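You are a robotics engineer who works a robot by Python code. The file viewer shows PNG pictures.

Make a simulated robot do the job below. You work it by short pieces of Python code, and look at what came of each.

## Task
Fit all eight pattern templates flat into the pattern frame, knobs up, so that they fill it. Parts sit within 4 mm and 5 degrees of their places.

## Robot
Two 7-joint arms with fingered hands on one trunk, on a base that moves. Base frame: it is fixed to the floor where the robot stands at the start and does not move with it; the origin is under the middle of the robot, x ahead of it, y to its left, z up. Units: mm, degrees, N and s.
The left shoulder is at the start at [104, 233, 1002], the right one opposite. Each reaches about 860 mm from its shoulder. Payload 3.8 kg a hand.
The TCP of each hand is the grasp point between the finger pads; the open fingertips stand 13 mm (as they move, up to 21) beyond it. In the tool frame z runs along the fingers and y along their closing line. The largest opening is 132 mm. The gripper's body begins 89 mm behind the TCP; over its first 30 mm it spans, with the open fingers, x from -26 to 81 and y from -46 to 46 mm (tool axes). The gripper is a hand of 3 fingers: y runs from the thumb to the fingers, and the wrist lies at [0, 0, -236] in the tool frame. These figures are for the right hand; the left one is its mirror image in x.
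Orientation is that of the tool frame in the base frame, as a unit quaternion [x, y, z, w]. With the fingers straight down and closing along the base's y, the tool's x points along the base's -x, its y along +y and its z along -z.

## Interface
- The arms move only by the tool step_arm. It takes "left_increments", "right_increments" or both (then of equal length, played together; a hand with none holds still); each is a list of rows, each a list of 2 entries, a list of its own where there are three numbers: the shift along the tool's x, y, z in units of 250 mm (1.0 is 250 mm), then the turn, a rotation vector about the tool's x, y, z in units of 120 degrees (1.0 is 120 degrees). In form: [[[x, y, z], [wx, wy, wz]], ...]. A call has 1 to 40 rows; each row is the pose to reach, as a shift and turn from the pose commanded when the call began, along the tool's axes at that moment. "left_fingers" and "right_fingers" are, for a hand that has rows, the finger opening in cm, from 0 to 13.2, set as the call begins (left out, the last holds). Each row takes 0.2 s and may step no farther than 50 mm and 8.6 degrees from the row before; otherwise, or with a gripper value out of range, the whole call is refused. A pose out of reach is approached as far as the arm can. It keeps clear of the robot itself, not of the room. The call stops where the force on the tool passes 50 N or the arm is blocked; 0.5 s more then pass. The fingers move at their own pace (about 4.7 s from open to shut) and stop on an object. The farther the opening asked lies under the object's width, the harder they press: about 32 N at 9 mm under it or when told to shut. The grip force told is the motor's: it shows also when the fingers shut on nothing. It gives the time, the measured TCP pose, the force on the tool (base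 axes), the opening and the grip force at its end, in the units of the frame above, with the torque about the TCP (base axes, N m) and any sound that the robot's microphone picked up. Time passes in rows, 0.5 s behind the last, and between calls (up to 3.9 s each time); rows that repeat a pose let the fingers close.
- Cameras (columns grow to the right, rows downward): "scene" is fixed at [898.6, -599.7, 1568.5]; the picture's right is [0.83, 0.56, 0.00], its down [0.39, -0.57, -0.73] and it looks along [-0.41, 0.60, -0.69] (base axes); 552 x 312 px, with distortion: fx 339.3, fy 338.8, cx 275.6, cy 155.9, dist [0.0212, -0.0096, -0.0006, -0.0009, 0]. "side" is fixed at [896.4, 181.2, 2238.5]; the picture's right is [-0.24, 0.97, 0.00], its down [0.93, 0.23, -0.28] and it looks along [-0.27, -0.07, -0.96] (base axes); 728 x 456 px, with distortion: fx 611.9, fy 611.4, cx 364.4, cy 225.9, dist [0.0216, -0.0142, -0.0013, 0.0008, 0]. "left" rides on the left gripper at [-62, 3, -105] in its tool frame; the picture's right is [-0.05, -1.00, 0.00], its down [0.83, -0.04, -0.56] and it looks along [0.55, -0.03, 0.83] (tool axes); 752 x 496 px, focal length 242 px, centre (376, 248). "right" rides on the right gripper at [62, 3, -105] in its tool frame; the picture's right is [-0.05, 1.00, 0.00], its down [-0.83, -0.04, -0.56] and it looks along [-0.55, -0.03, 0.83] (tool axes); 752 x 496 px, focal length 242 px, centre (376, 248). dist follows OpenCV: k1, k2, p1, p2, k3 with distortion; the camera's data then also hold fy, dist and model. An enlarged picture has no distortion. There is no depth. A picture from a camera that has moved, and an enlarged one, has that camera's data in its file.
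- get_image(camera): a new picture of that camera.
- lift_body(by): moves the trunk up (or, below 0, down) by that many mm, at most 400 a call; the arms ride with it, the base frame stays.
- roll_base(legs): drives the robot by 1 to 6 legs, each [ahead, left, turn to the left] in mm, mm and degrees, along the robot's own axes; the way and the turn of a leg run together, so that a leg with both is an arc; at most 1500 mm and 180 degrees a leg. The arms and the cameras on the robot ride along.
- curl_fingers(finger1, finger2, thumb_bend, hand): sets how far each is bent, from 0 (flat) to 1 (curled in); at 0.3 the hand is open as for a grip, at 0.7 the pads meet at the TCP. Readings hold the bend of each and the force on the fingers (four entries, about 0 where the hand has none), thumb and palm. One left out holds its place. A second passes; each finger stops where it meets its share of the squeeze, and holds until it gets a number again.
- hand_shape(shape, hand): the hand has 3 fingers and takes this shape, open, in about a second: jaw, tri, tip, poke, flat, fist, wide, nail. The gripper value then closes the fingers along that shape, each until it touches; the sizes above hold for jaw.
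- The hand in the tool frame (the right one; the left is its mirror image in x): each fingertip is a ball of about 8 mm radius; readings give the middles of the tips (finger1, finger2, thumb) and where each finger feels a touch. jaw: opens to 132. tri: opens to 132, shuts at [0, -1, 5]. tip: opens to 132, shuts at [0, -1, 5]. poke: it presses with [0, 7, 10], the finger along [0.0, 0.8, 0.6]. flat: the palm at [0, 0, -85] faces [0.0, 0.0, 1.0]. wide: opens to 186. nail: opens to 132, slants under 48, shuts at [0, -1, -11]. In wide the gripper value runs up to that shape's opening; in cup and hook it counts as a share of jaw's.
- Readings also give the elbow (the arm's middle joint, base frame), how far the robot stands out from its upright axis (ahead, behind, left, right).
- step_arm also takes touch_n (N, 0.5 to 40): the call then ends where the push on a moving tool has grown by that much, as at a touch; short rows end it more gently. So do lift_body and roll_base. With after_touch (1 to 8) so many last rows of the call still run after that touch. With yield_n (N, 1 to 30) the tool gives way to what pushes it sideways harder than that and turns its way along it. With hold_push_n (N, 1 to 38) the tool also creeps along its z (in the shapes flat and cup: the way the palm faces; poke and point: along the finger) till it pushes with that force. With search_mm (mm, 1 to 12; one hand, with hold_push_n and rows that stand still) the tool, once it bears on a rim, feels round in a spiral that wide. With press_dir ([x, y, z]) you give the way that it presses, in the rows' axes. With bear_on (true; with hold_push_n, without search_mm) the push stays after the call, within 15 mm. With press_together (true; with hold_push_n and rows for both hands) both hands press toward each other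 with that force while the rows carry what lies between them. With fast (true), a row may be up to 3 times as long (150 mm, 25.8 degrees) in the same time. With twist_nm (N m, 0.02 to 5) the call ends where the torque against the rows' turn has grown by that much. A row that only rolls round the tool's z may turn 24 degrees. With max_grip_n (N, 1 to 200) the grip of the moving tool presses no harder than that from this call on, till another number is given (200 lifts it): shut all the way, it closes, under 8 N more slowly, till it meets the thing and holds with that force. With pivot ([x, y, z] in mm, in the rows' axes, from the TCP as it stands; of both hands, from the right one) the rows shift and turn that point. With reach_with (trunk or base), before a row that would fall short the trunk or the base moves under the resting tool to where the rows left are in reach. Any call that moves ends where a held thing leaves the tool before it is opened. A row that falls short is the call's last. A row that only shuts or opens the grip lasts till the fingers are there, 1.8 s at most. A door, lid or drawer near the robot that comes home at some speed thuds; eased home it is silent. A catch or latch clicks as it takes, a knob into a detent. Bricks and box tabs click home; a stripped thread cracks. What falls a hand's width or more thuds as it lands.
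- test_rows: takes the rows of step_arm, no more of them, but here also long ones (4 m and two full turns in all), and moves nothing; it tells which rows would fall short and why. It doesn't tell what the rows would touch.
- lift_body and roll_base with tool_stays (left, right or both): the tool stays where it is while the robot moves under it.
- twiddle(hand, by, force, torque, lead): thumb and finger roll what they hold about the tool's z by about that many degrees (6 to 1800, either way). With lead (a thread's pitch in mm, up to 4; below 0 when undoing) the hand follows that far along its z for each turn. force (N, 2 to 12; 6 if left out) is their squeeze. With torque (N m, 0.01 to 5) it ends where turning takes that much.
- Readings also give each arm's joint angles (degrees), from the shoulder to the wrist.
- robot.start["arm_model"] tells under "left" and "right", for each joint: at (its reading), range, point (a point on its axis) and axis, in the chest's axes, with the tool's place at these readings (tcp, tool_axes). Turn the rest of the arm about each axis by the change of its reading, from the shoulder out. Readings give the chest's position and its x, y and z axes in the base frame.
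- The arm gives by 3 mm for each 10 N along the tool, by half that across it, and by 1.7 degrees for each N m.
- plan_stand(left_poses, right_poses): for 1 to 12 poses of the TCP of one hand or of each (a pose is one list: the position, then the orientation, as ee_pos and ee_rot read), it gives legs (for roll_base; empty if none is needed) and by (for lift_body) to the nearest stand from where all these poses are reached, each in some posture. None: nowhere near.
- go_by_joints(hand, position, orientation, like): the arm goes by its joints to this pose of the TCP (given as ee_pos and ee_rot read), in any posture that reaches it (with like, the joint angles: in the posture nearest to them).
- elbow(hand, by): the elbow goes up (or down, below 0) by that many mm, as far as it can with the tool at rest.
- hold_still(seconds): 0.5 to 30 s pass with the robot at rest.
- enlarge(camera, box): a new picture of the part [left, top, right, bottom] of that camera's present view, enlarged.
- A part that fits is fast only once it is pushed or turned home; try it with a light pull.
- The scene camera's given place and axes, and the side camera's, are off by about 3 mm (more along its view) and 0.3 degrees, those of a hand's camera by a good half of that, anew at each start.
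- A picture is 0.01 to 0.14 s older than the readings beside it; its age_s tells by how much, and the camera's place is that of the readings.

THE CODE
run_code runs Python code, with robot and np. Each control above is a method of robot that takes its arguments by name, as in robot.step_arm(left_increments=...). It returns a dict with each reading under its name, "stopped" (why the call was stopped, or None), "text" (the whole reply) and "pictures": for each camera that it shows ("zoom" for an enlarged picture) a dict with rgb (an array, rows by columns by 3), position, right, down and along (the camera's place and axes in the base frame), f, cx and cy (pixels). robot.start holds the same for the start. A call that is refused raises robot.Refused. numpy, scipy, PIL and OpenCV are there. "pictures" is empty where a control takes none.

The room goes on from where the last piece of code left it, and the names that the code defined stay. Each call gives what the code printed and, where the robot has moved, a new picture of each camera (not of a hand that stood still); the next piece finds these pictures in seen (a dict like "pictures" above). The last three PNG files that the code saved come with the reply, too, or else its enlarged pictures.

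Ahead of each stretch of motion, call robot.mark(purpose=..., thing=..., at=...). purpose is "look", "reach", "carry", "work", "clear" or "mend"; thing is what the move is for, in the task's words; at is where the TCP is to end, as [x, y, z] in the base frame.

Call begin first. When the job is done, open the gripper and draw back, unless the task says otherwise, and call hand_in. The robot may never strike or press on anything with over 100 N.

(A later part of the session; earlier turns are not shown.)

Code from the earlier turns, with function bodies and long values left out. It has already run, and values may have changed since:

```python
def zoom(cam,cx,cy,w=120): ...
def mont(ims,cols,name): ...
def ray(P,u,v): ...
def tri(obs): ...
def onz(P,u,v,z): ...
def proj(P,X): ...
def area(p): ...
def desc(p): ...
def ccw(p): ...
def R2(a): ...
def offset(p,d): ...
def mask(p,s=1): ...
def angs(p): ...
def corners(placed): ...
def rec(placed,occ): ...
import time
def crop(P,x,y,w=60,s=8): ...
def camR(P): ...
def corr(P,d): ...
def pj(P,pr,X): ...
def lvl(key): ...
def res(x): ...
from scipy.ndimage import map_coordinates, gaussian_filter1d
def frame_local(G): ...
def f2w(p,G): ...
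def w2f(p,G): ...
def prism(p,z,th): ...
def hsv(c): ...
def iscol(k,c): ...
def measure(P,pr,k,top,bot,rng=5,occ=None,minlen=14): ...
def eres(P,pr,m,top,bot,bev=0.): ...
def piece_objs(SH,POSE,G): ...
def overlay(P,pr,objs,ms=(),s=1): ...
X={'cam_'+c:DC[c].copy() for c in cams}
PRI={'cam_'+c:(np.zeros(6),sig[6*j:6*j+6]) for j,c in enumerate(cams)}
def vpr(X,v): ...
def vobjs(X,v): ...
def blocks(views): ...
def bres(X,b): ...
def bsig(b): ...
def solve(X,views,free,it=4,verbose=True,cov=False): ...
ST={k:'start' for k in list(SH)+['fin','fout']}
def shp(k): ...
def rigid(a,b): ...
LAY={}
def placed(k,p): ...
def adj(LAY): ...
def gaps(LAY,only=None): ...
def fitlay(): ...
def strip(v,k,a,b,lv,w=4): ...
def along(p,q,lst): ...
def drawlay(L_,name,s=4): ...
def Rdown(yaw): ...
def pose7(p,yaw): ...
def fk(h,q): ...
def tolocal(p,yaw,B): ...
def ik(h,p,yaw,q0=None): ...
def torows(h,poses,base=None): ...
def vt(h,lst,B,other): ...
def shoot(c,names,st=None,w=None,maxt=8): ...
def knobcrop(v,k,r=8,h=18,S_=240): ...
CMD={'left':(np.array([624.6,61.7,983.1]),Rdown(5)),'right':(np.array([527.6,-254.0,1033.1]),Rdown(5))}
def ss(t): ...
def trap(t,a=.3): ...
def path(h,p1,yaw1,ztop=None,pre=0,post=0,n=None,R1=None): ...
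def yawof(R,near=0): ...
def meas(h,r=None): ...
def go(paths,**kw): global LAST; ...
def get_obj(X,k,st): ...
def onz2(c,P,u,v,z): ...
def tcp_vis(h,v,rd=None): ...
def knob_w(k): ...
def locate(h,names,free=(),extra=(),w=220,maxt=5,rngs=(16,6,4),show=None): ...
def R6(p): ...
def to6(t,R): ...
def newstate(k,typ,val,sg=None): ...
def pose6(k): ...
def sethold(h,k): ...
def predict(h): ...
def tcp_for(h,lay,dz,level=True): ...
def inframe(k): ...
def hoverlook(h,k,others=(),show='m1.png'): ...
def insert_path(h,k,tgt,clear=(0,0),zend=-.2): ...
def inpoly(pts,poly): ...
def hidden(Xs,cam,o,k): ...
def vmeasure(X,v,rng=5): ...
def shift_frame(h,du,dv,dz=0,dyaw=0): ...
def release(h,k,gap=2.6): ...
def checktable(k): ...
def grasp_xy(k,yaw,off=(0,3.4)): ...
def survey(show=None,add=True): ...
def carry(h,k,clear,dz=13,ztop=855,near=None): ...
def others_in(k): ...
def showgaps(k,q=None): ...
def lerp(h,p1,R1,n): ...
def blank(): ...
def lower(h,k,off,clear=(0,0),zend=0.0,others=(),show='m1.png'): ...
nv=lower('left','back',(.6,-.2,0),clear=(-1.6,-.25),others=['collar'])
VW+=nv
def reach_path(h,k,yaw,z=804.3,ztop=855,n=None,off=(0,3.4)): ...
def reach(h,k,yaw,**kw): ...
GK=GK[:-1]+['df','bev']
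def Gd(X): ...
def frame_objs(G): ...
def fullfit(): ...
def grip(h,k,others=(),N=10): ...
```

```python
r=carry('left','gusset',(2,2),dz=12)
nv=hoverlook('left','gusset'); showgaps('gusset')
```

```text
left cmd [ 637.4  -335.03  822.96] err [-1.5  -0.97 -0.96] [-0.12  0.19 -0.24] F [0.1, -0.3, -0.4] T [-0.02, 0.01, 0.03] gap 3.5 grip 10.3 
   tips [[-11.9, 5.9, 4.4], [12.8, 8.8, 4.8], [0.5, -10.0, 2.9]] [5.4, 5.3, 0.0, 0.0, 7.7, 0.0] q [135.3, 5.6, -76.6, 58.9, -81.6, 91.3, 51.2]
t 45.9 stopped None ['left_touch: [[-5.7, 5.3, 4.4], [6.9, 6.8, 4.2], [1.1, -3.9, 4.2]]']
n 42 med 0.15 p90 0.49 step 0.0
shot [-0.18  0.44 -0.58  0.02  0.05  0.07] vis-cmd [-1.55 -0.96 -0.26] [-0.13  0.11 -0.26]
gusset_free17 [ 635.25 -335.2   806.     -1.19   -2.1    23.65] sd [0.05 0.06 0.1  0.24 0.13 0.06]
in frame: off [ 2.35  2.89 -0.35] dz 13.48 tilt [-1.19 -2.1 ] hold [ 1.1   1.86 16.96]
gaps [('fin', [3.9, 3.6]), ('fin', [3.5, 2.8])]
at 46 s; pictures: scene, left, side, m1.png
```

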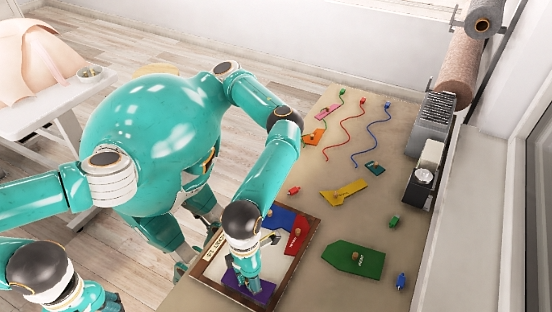

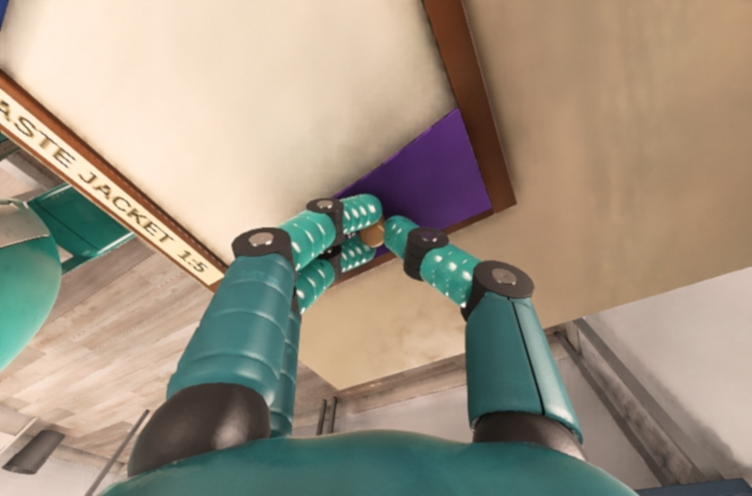

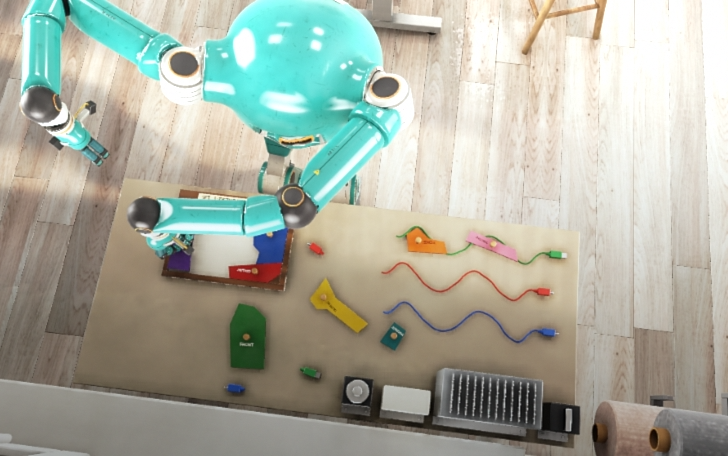

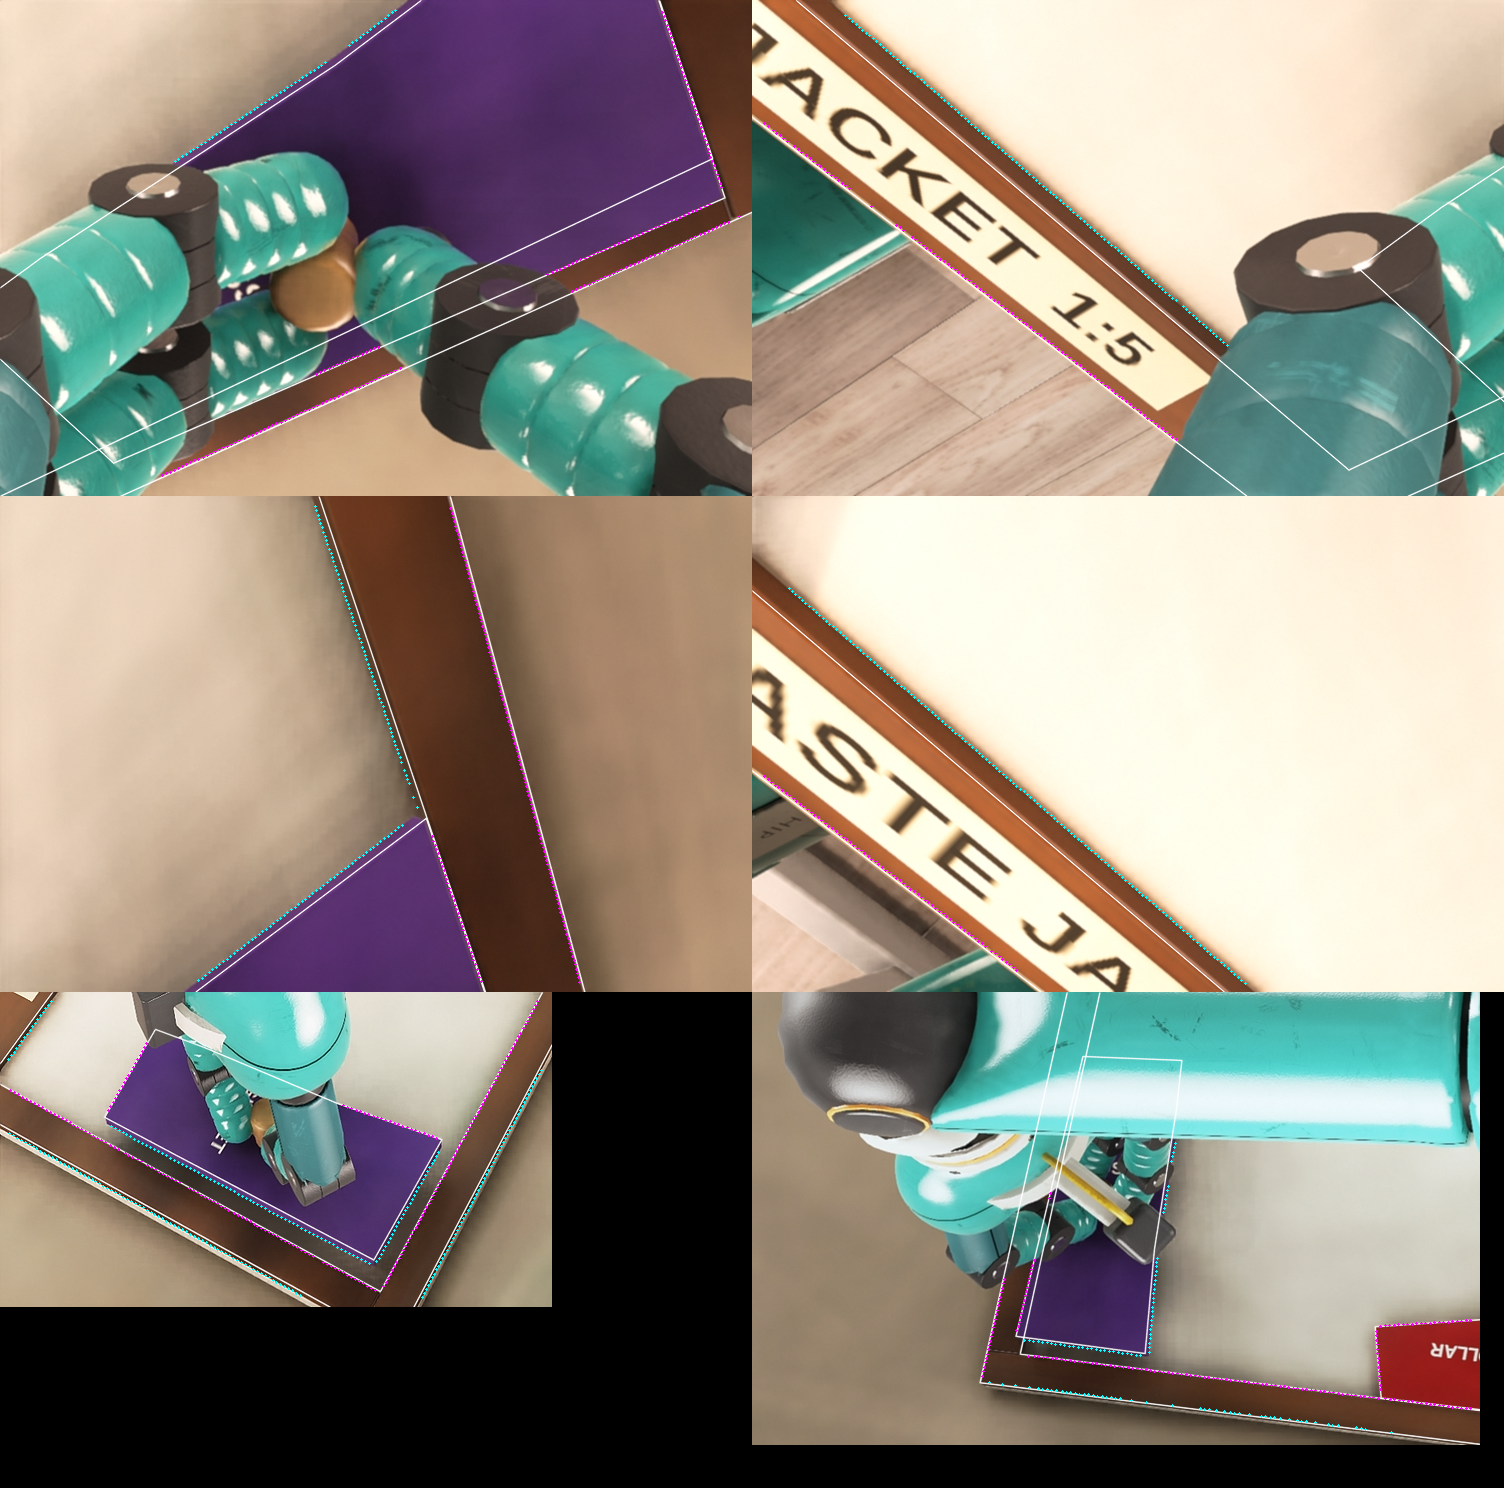

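```python
VW+=nv
def lower(h,k,off,clear=(0,0),zend=-.1,others=(),show='m1.png'):
    tgt=LAY[k]+np.array(off); cl=np.r_[clear,0]; dz=inframe(k)[1]
    P=lerp(h,*tcp_for(h,tgt+cl,8.0),2) if dz>10 else []
    P+=[tcp_for(h,tgt+cl*f,z) for z,f in [(5,1),(2.2,.9),(.7,.35),(zend,0)]]
    robot.mark(purpose='carry',thing=k+' template',at=P[-1][0].tolist())
    r=go({h:P},touch_n=6)
    nv=hoverlook(h,k,others,show=show); showgaps(k); return nv
nv=lower('left','gusset',(-.7,-.7,0),clear=(2.2,2.2),show=None); blank()
```

```text
left cmd [ 641.94 -337.97  809.28] err [-1.94  0.47 -0.48] [-0.14 -0.09 -0.34] F [-1.5, 1.1, 4.1] T [0.01, 0.03, 0.02] gap 4.0 grip 10.3 
   tips [[-11.9, 5.9, 4.4], [12.8, 8.8, 4.8], [0.5, -10.0, 2.9]] [7.2, 6.5, 0.0, 0.0, 7.6, 0.1] q [134.5, 2.5, -77.3, 52.5, -81.1, 92.2, 48.0]
t 47.4 stopped None ['left_touch: [[-5.7, 5.4, 5.7], [7.0, 5.6, 4.5], [1.1, -3.2, 4.1]]']
n 36 med 0.15 p90 0.66 step 0.0
shot [ 0.7   0.42 -0.84 -0.08  0.1   0.06] vis-cmd [-1.06  0.06  0.5 ] [-0.27 -0.17 -0.32]
gusset_free18 [ 639.04 -337.55  792.31   -0.01   -0.09   23.93] sd [0.05 0.07 0.1  0.27 0.15 0.07]
in frame: off [-0.43 -0.61 -0.07] dz -0.21 tilt [-0.01 -0.09] hold [ 0.91  2.07 17.08]
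gaps [('fin', [0.3, 0.2]), ('fin', [0.4, 0.4])]
at 47 s; pictures: scene, left, side, b.png
```

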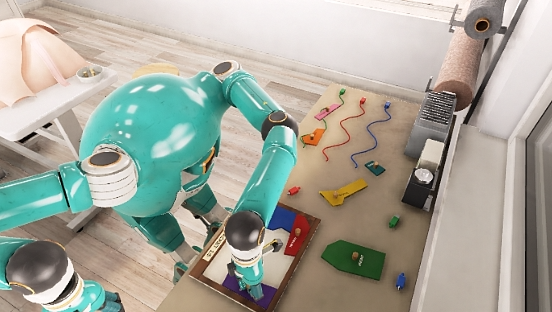

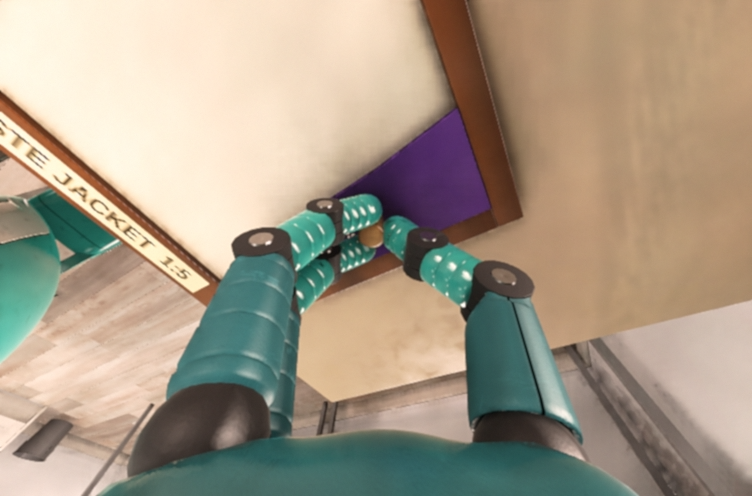

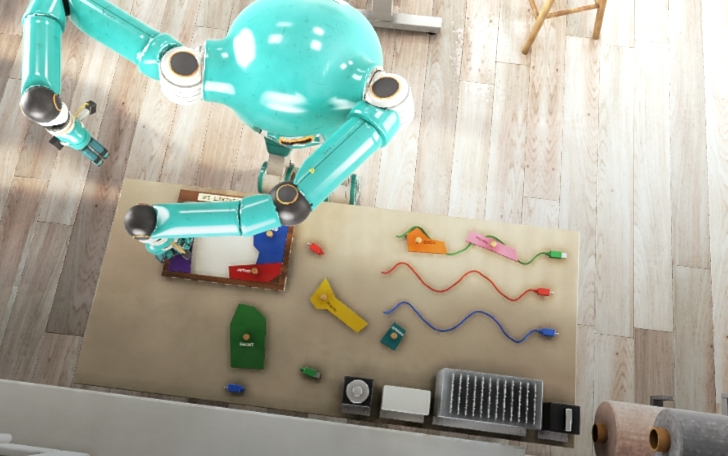

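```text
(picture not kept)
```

```python
VW+=nv
Ps,Pc=robot.start['pictures']['side'],robot.start['pictures']['scene']
bx=[tri([(Ps,*a),(Pc,*b)]) for a,b in [((431,391),(428,139)),((384,385),(418,163)),((441,369),(417,122)),((345,376),(412,181))]]
print(bx)
assert bx[0][0][0]>828 and bx[1][0][0]>828
release('left','gusset')
assert checktable('pocket')
r=reach('left','pocket',0,z=803.5)
survey(); blank()
```

```text
[(array([837.03, 311.71, 898.26]), [0.1, 0.1]), (array([845.46, 212.68, 879.34]), [2.4, 2.4]), (array([790.27, 318.79, 938.26]), [0.4, 0.4]), (array([850.79, 126.93, 884.93]), [1.1, 1.1])]
left cmd [ 641.94 -337.97  809.28] err [-1.84  0.47 -0.58] [-0.14 -0.09 -0.34] F [0.9, 0.8, -0.6] T [0.03, -0.01, 0.03] gap 27.3 grip 0.1 
   tips [[-12.4, 22.3, 4.6], [11.4, 21.1, 5.5], [-0.5, -21.5, 4.3]] [0.0, 0.1, 0.0, 0.0, 0.0, 0.1] q [134.5, 2.6, -77.3, 52.7, -81.1, 92.2, 48.1]
t 48.9 stopped None []
pocket edges 8 moved [-0.02  0.1  -0.01]
left cmd [723.38 205.1  803.5 ] err [-0.28  0.6  -0.8 ] [-0.23  0.11 -0.11] F [-0.6, -0.2, -1.0] T [-0.01, 0.01, -0.01] gap 26.2 grip 0.1 
   tips [[-12.2, 21.3, 4.9], [11.4, 21.1, 5.5], [0.1, -21.7, 4.7]] [0.0, 0.1, 0.0, 0.0, 0.0, 0.0] q [109.3, 77.2, -68.3, 87.2, -84.7, 92.0, -59.2]
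t 54.1 stopped None []
n 90 med 0.16 p90 0.47 step 0.001
frame res 44 0.17
  collar [-0.23 -0.58  0.34] sd [0.07 0.04 0.07]
  back [-0.09 -0.65  0.04] sd [0.04 0.07 0.05]
  gusset [-0.9  -0.88  0.  ] sd [0.03 0.04 0.04]
at 54 s; pictures: scene, left, side, b.png
```

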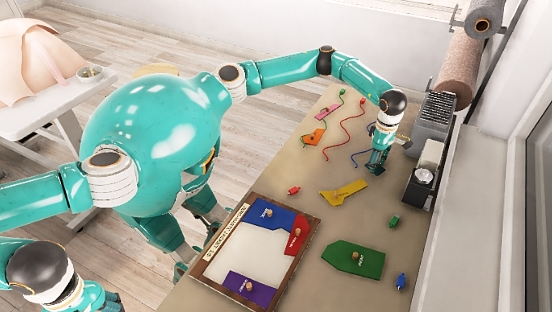

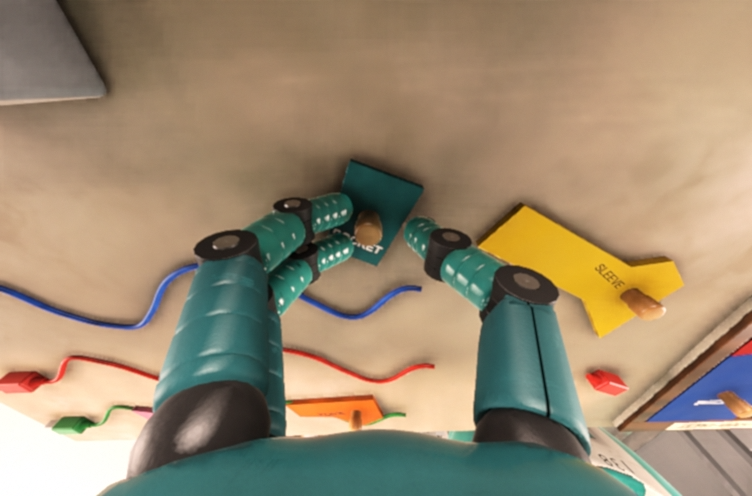

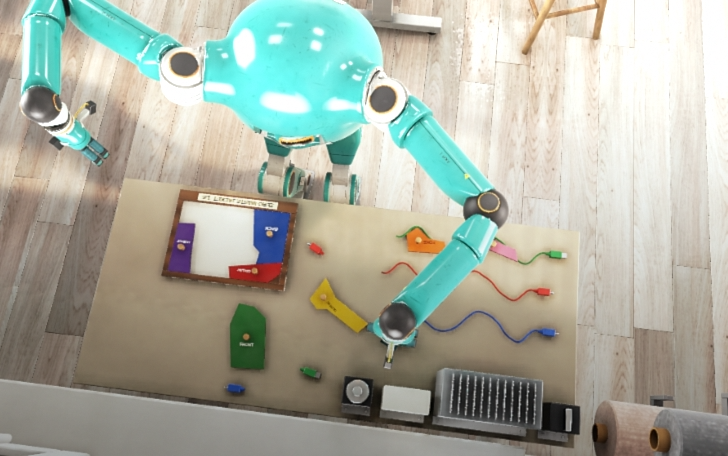

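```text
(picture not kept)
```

```python
grip('left','pocket',['sleeve','yoke'])
r=carry('left','pocket',(1.8,-.8),dz=9)
nv=hoverlook('left','pocket',['gusset']); showgaps('pocket')
```

```text
n 30 med 0.27 p90 1.26 step 0.0
shot [ 0.   -0.03 -0.28  0.04 -0.04  0.06] vis-cmd [-0.04  0.69 -0.63] [-0.23  0.08 -0.19]
knob in tool [-0.05  2.77 16.81] edges 4
left cmd [723.38 205.1  803.5 ] err [-0.38  0.8  -0.3 ] [-0.23  0.   -0.11] F [-0.1, -0.1, -0.4] T [0.01, 0.0, -0.01] gap 4.3 grip 9.2 
   tips [[-11.5, 8.3, 4.0], [11.9, 10.2, 4.8], [0.3, -8.8, 2.7]] [5.2, 5.5, 0.0, 0.0, 7.7, 0.0] q [109.4, 77.3, -68.3, 87.2, -84.6, 92.0, -59.2]
t 55.6 stopped None ['left_touch: [[-5.8, 7.1, 4.9], [5.4, 6.6, 5.2], [1.0, -1.7, 4.9]]']
n 44 med 0.27 p90 1.06 step 0.0
shot [-0.33  0.05 -0.3   0.05 -0.01  0.04] vis-cmd [-0.18  1.15 -0.08] [-0.24 -0.05 -0.15]
pocket_free24 [723.7  208.28 787.15  -3.35  -0.14   0.88] sd [0.08 0.08 0.13 0.41 0.17 0.09]
left cmd [ 549.79 -353.59  817.87] err [-0.49  0.39 -2.17] [-0.17 -0.28 -0.17] F [-0.8, 0.1, 0.0] T [-0.02, -0.03, -0.02] gap 4.7 grip 10.3 
   tips [[-11.4, 9.9, 4.1], [11.9, 10.2, 4.8], [0.3, -8.8, 2.7]] [5.4, 5.7, 0.0, 0.1, 7.7, 0.0] q [135.6, 4.9, -75.5, 75.2, -82.0, 89.8, 33.0]
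t 61.1 stopped None ['left_touch: [[-5.7, 7.3, 5.1], [5.5, 6.5, 5.4], [1.1, -2.2, 3.8]]']
n 52 med 0.2 p90 2.37 step 0.0
shot [ 0.34 -0.53 -0.48  0.18  0.1  -0.03] vis-cmd [ 0.68  0.47 -2.26] [-0.12 -0.47 -0.09]
pocket_free25 [ 548.51 -350.99  800.87   -2.15   -2.63   28.99] sd [0.09 0.04 0.12 0.4  0.2  0.08]
in frame: off [ 1.06 -0.94 -0.66] dz 8.35 tilt [-2.15 -2.63] hold [-0.13  2.89 17.  ]
gaps [('gusset', [0.3, 0.8]), ('fin', [2.0, 1.6]), ('fin', [2.2, 1.6])]
at 61 s; pictures: scene, left, side, b.png, m1.png
```

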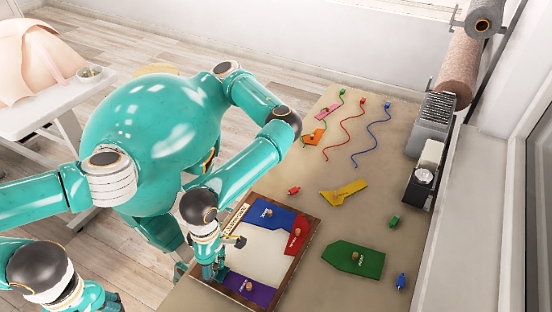

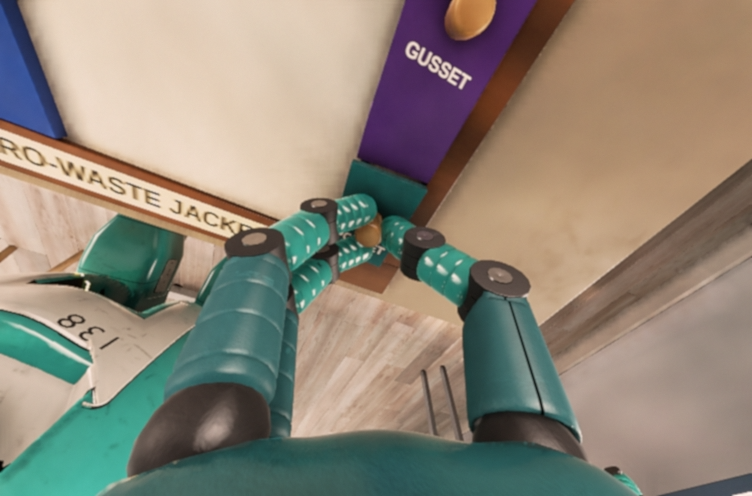

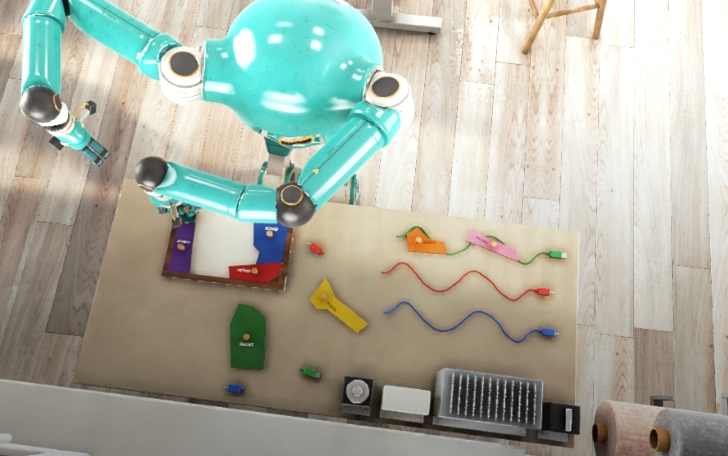

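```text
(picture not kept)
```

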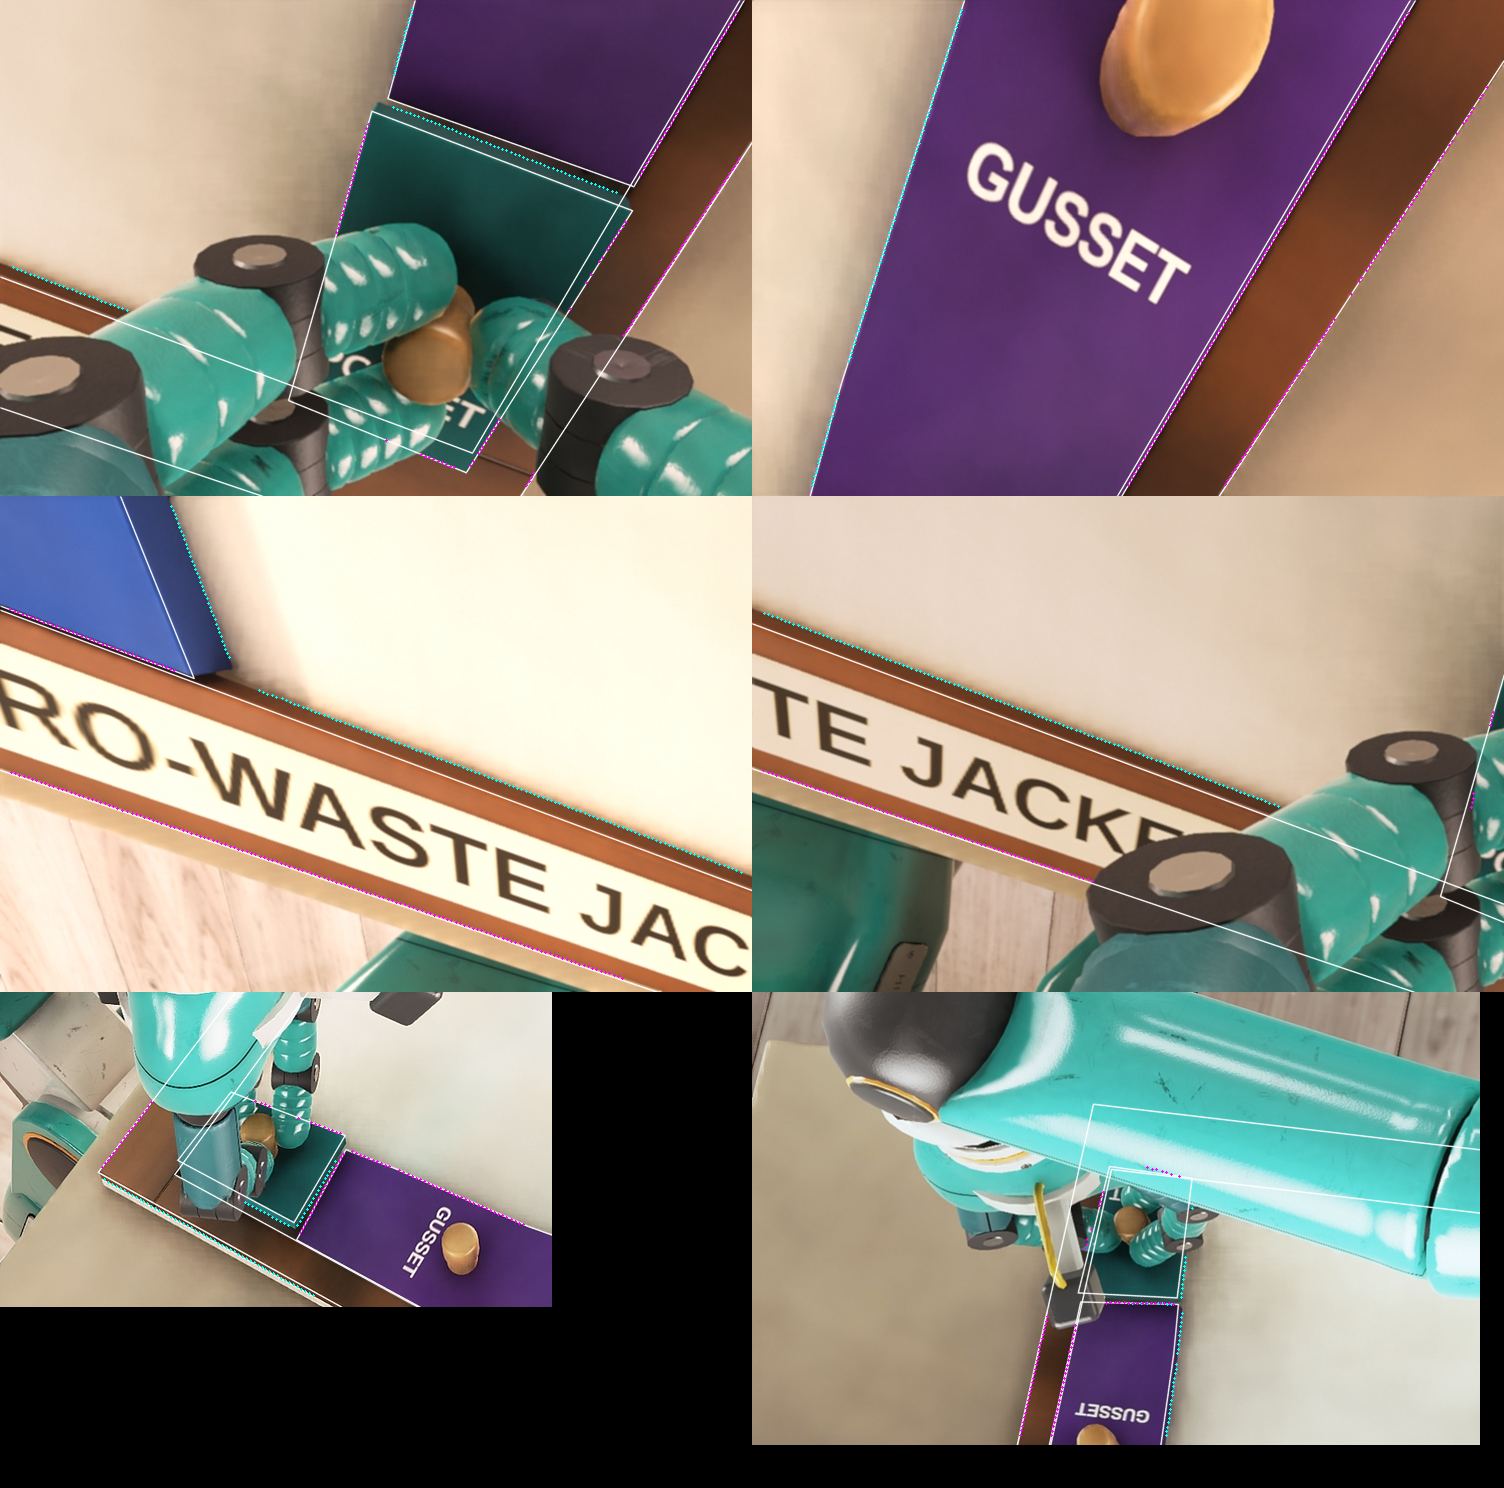

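```python
def align(h,k,off,dz=7.3,others=(),show=None):
    p1,R1=tcp_for(h,LAY[k]+np.array(off),dz)
    robot.mark(purpose='carry',thing=k+' template',at=p1.tolist())
    go({h:lerp(h,p1,R1,3)})
    nv=hoverlook(h,k,others,show=show); showgaps(k); return nv
def mingap(k,q=None): return min(g[4].min() for g in gaps({**others_in(k),k:inframe(k)[0] if q is None else q},only=k))
nv=align('left','pocket',(1.0,-.35,0),others=['gusset']); blank()
```

```text
left cmd [ 550.03 -354.33  816.63] err [-1.73  0.23 -1.73] [0.03 0.03 0.15] F [-0.1, -0.1, -0.4] T [-0.01, -0.01, 0.0] gap 4.7 grip 9.4 
   tips [[-11.4, 9.9, 4.1], [11.9, 10.2, 4.8], [0.3, -8.8, 2.7]] [5.3, 5.6, 0.0, 0.0, 7.7, 0.0] q [135.7, 2.7, -75.4, 70.0, -79.6, 92.4, 31.1]
t 62.1 stopped None ['left_touch: [[-5.7, 6.8, 5.0], [6.4, 7.1, 5.1], [1.7, -2.0, 3.5]]']
n 54 med 0.16 p90 0.6 step 0.0
shot [ 0.   -0.1  -1.49  0.17  0.07 -0.06] vis-cmd [-0.58  0.73 -0.77] [ 0.1  -0.13  0.22]
pocket_free26 [ 547.47 -350.63  799.97   -0.13   -0.24   30.18] sd [0.06 0.04 0.12 0.39 0.2  0.09]
in frame: off [1.54 0.06 0.53] dz 7.45 tilt [-0.13 -0.24] hold [ 0.04  3.56 16.89]
gaps [('gusset', [1.6, 1.3]), ('fin', [0.6, 1.0]), ('fin', [2.1, 2.7])]
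at 62 s; pictures: scene, left, side, b.png
```

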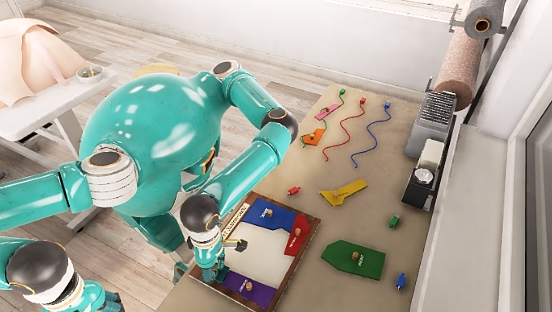

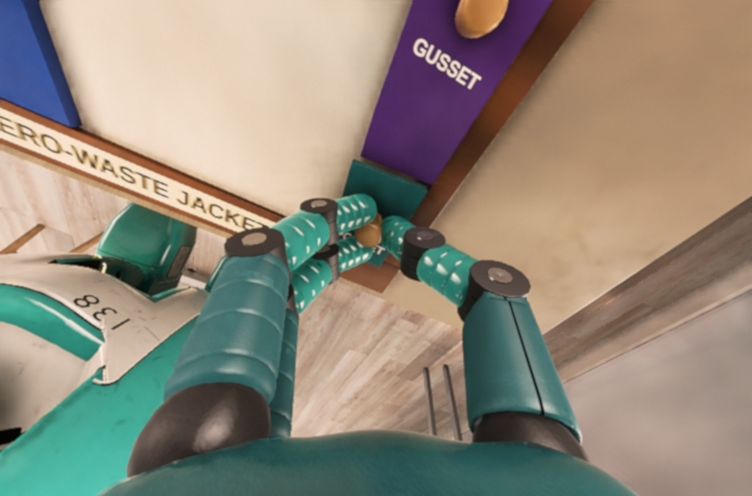

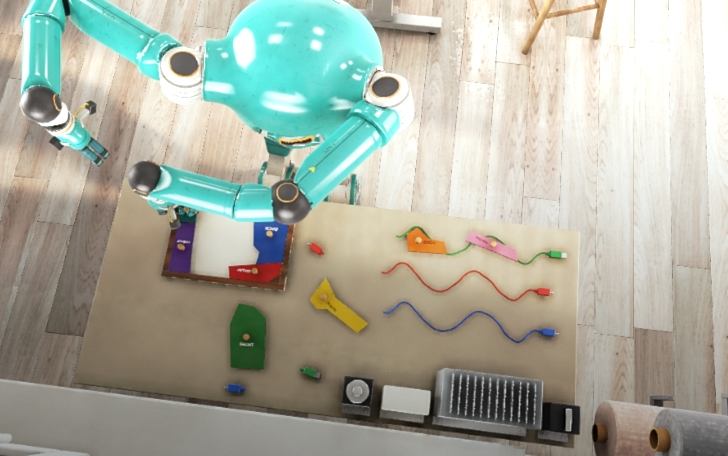

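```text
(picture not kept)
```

```python
nv=lower('left','pocket',(-.6,-.4,.1),clear=(1.9,.05),zend=.1,others=['gusset'],show=None); blank()
```

```text
left cmd [ 550.77 -356.46  809.26] err [-0.47  0.76 -0.26] [-0.   -0.17  0.21] F [-0.7, 0.9, 0.6] T [0.03, 0.0, 0.0] gap 4.7 grip 9.6 
   tips [[-11.4, 9.9, 4.1], [11.9, 10.2, 4.8], [0.3, -8.8, 2.7]] [5.5, 5.6, 0.0, 0.1, 7.7, 0.0] q [135.3, 2.2, -75.9, 69.3, -80.0, 92.0, 30.4]
t 63.1 stopped None ['left_touch: [[-6.6, 6.9, 4.8], [5.7, 7.4, 4.9], [1.6, -2.1, 4.6]]']
n 44 med 0.21 p90 0.72 step 0.007
shot [ 1.67  0.6  -0.96  0.1   0.01 -0.06] vis-cmd [ 0.66 -0.58  0.66] [ 0.08 -0.25  0.26]
pocket_free27 [ 551.64 -351.99  794.44   -2.12   -0.23   29.71] sd [0.28 0.09 0.18 0.62 0.45 0.13]
in frame: off [-0.3  -3.93  0.06] dz 1.92 tilt [-2.12 -0.23] hold [-3.29  2.6  14.93]
gaps [('gusset', [-2.3, -2.3]), ('fin', [4.8, 4.8]), ('fin', [0.5, 0.6])]
at 63 s; pictures: scene, left, side, b.png
```

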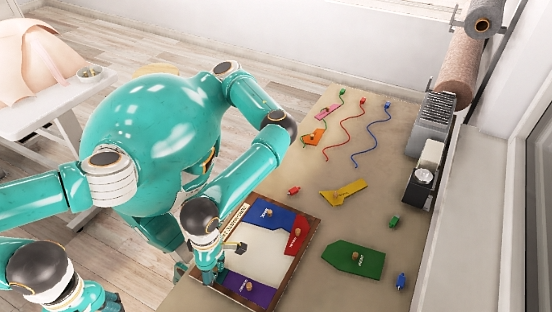

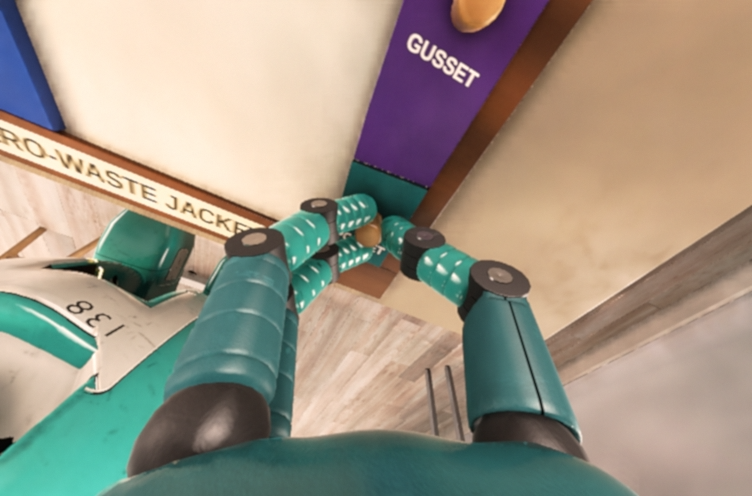

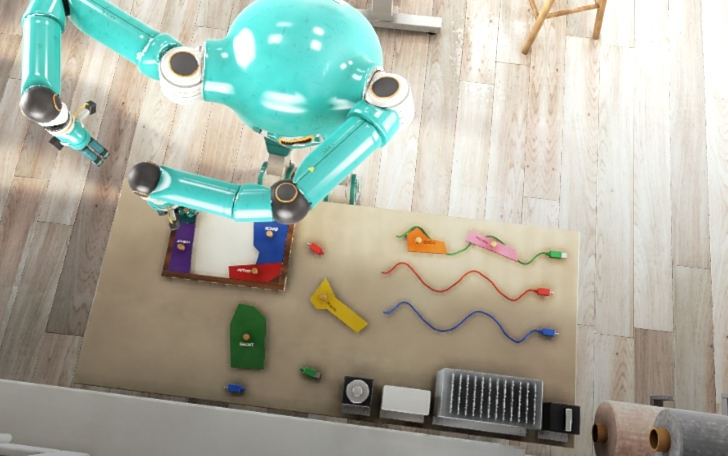

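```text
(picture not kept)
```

```python
def measure_top(P,pr,k,top,bot,i,rng=4):
    im=P['_f']; Hh,Ww=im.shape[:2]; j=(i+1)%len(top); up=top[0]-bot[0]; up/=np.linalg.norm(up)
    e=top[j]-top[i]; Ln=np.linalg.norm(e); e/=Ln; nr=np.cross(e,up)
    Xs=top[i]+np.linspace(2.0,Ln-2.0,1200)[:,None]*e; Xs=Xs[((Xs-pr[0])@pr[1][:,2])>20]
    if len(Xs)<2: return
    uv=pj(P,pr,Xs); m=rng+6; ok=(uv[:,0]>m)&(uv[:,0]<Ww-m)&(uv[:,1]>m)&(uv[:,1]<Hh-m)
    if ok.sum()<2: return
    Xs=Xs[ok];uv=uv[ok]; a,b=uv[0],uv[-1]; l=np.linalg.norm(b-a)
    if l<25: return
    d=(b-a)/l; nn=np.array([d[1],-d[0]]); w=(pj(P,pr,Xs[0]+nr)[0]-a)@nn
    if w<0: nn=-nn
    if abs(w)<3: return
    s=np.arange(0,l,1.5); t=np.arange(-rng-4,rng+4.01,.25); q=a+s[:,None,None]*d+t[None,:,None]*nn-0.5
    c=gaussian_filter1d(np.stack([map_coordinates(im[...,ch],[q[...,1],q[...,0]],order=1) for ch in range(3)],-1),1.0,axis=0)
    Y=c.max(-1); g=-gaussian_filter1d(Y,2.5,axis=1,order=1); ic=iscol(k,c); valid=np.zeros_like(ic); valid[:,16:-16]=ic[:,8:-24]&ic[:,:-32]
    ix=(g*valid).argmax(1); rr=np.arange(len(s)); ix=np.clip(ix,16,len(t)-17)
    good=valid[rr,ix]&(Y[rr,ix+7]<.75*Y[rr,ix-8]); s_,t_=s[good],t[ix][good]
    if len(s_)<14: return
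    inl=np.abs(t_-np.median(t_))<1.5
    for _ in range(3):
        if inl.sum()<12: return
        co=np.polyfit(s_[inl],t_[inl],1); inl=np.abs(np.polyval(co,s_)-t_)<.6
    if inl.sum()<max(12,.5*len(s_)): return
    mu,sd=s_[inl].mean(),s_[inl].std()
    return dict(k=k,i=i,lv=0,p=np.array([a+x*d+np.polyval(co,x)*nn for x in(mu-sd,mu+sd)]),n=min(12,int(inl.sum())),nn=nn,all=a+s_[inl,None]*d+t_[inl,None]*nn)
def vmeasure(X,v,rng=5):
    pr=vpr(X,v); o=vobjs(X,v); P=v['P']; out=[]
    for k in o:
        top,bot=o[k]; up=top[0]-bot[0]; ms=measure(P,pr,k,top,bot,rng=rng)
        if k not in('fin','fout') and v['st'][k]!='start':
            for i in range(len(top)):
                j=(i+1)%len(top)
                if (pr[0]-top[i])@np.cross(top[j]-top[i],up)>0 and hidden(np.linspace(bot[i],bot[j],12)[1:-1],pr[0],o,k).mean()>.3:
                    m=measure_top(P,pr,k,top,bot,i,rng)
                    if m: m['top']=1; ms.append(m)
        for m in ms:
            if m['n']<12: continue
            A=o[k][m['lv']]
            d=np.c_[(m['all']-[P['cx'],P['cy']])/P['f'],np.ones(len(m['all']))]@pr[1].T
            Xs=pr[0]+d*(((A[0]-pr[0])@up)/(d@up))[:,None]
            if hidden(Xs,pr[0],o,k).mean()<.3: out.append(m)
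    v['ms']=out
key=ST['pocket'][1]; X[key]=PRI[key][0].copy(); PRI[key]=(PRI[key][0],np.array([1.5,1.5,1,1,1,1.]))
for rng in(6,4,3):
    for v in nv: vmeasure(X,v,rng)
    sd=solve(X,nv,[nv[0]['shot'],key]); print(inframe('pocket')[0]-LAY['pocket'],inframe('pocket')[1:],sd[key])
showgaps('pocket')
mont([nv[0]['P']['rgb'],overlay(nv[0]['P'],vpr(X,nv[0]),vobjs(X,nv[0]),nv[0]['ms'])]+[v['P']['rgb'] for v in nv[-2:]],2,'m1.png')
```

```text
n 46 med 0.15 p90 0.6 step 0.008
[-0.7  -0.62  0.08] (np.float64(1.3592646880324537), array([-0.04,  0.01])) [0.07 0.04 0.12 0.38 0.17 0.09]
n 46 med 0.14 p90 0.59 step 0.0
[-0.7  -0.62  0.08] (np.float64(1.3601692556367198), array([-0.01,  0.03])) [0.07 0.04 0.12 0.37 0.17 0.08]
n 46 med 0.14 p90 0.6 step 0.0
[-0.7  -0.62  0.08] (np.float64(1.3536238178807025), array([-0.01,  0.03])) [0.07 0.04 0.12 0.37 0.17 0.08]
gaps [('gusset', [1.1, 1.0]), ('fin', [1.4, 1.5]), ('fin', [0.1, 0.2])]
at 63 s; pictures: m1.png
```

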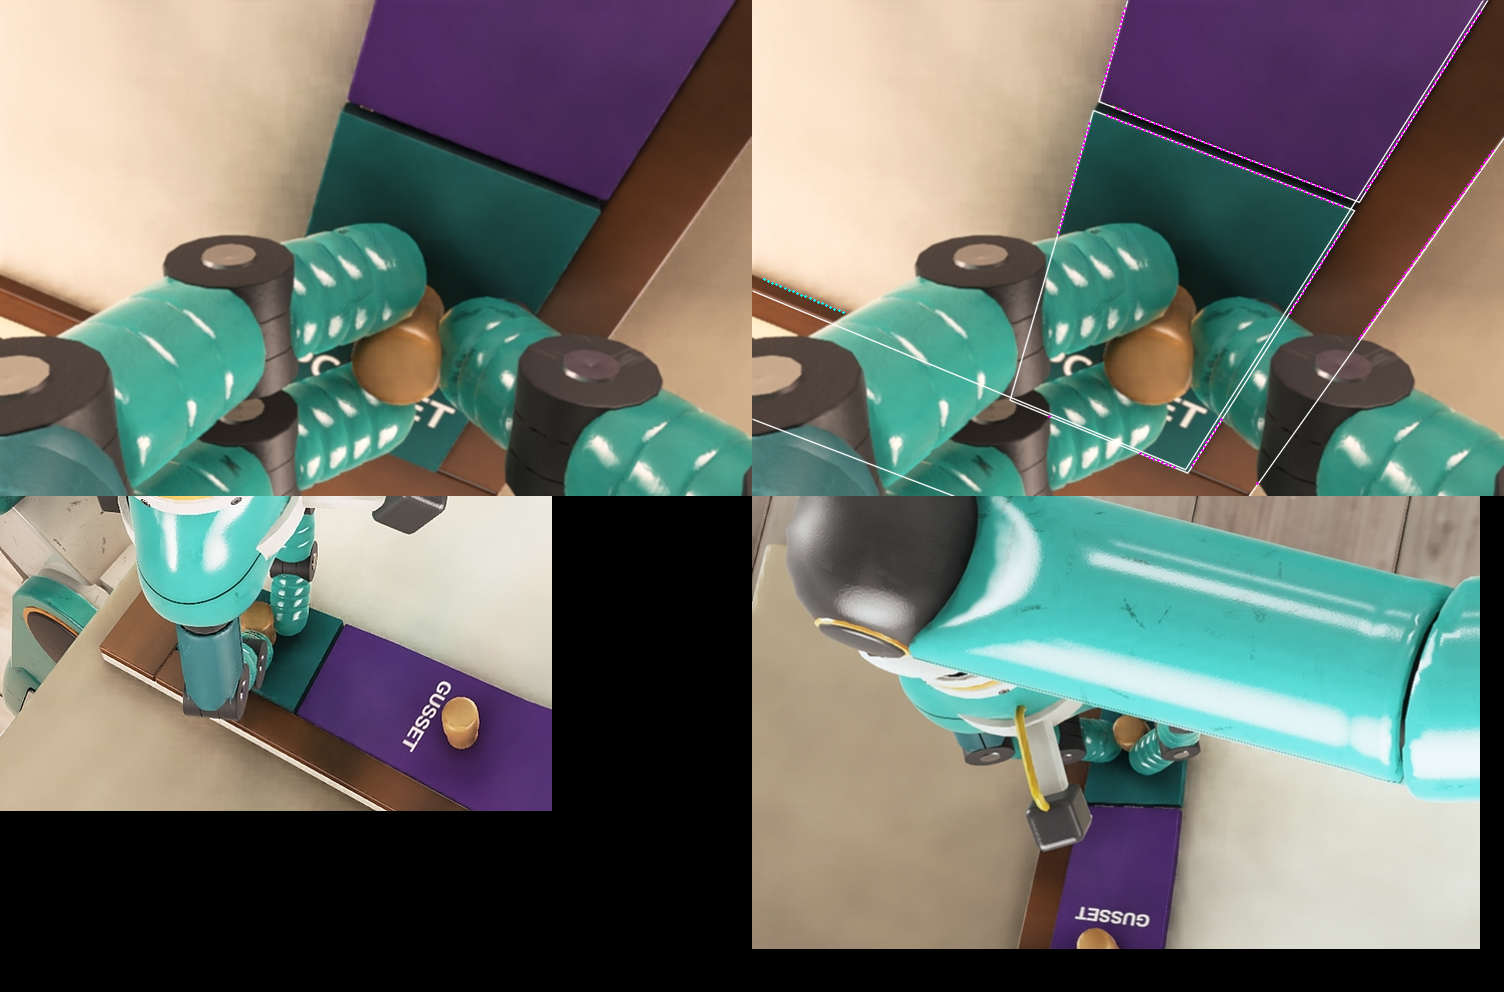

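```python
sethold('left','pocket')
pp=shift_frame('left',0,0,-1.3)
robot.mark(purpose='carry',thing='pocket template',at=pp[0].tolist())
go({'left':[pp]})
release('left','pocket')
assert checktable('yoke')
r=reach('left','yoke',15,z=803.5)
survey(); blank()
```

```text
left cmd [ 550.77 -356.46  807.96] err [-1.77 -0.04  0.24] [-0.   -0.17  0.21] F [0.8, 0.0, 0.7] T [-0.01, 0.05, 0.0] gap 4.7 grip 9.5 
   tips [[-11.4, 9.9, 4.1], [11.9, 10.2, 4.8], [0.3, -8.8, 2.7]] [5.5, 5.6, 0.0, 0.1, 7.8, 0.1] q [135.2, 2.1, -76.0, 69.4, -80.1, 91.9, 30.4]
t 63.6 stopped None ['left_touch: [[-5.8, 7.4, 5.2], [6.1, 7.4, 5.6], [1.3, -2.2, 3.7]]']
left cmd [ 550.77 -356.46  807.96] err [-1.97  0.06 -0.06] [-0.   -0.17  0.1 ] F [0.0, 0.6, -0.2] T [-0.02, 0.01, 0.02] gap 26.8 grip 0.0 
   tips [[-12.6, 21.8, 5.3], [12.1, 21.1, 4.9], [0.1, -22.9, 4.0]] [0.1, 0.0, 0.1, 0.0, 0.0, 0.1] q [135.1, 2.1, -76.0, 69.4, -80.1, 91.8, 30.4]
t 64.6 stopped None []
yoke edges 11 moved [-0.02  0.02 -0.01]
left cmd [485.8  210.98 803.5 ] err [-0.9   0.62 -2.2 ] [-0.01  0.11  0.06] F [-0.6, 0.4, -0.4] T [-0.02, -0.02, 0.03] gap 27.0 grip 0.1 
   tips [[-12.9, 20.5, 5.9], [12.1, 21.1, 4.9], [0.1, -22.9, 4.0]] [0.0, 0.1, 0.0, 0.1, 0.0, 0.0] q [97.9, 117.1, -64.3, 139.4, -76.1, 77.6, -31.5]
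t 69.7 stopped None []
n 118 med 0.19 p90 0.55 step 0.001
frame res 42 0.19
  collar [-0.23 -0.57  0.3 ] sd [0.06 0.04 0.06]
  back [-0.11 -0.59  0.05] sd [0.04 0.07 0.05]
  pocket [-0.91 -0.58 -0.01] sd [0.04 0.07 0.15]
  gusset [-0.99 -0.06 -0.02] sd [0.03 0.05 0.04]
at 70 s; pictures: scene, left, side, b.png
```

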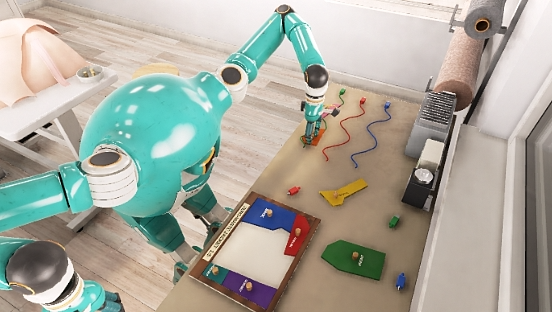

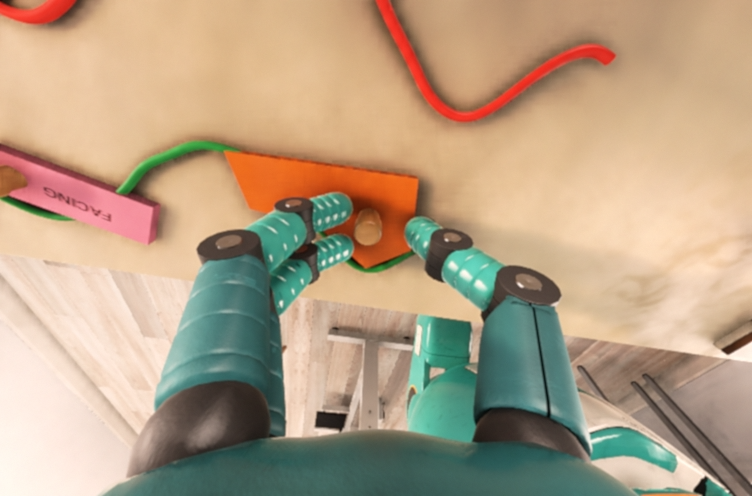

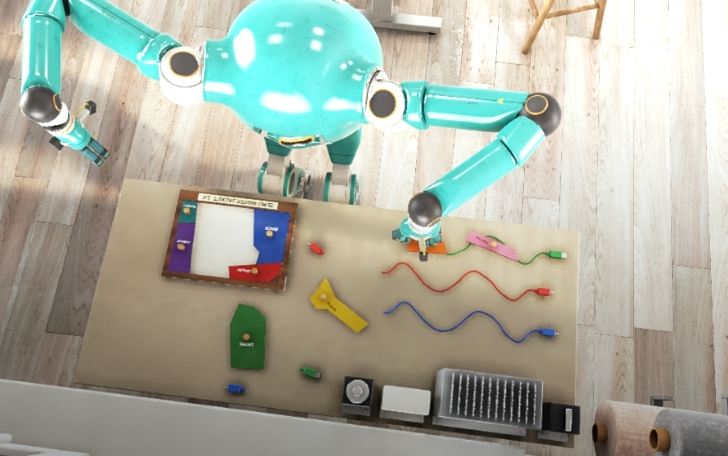

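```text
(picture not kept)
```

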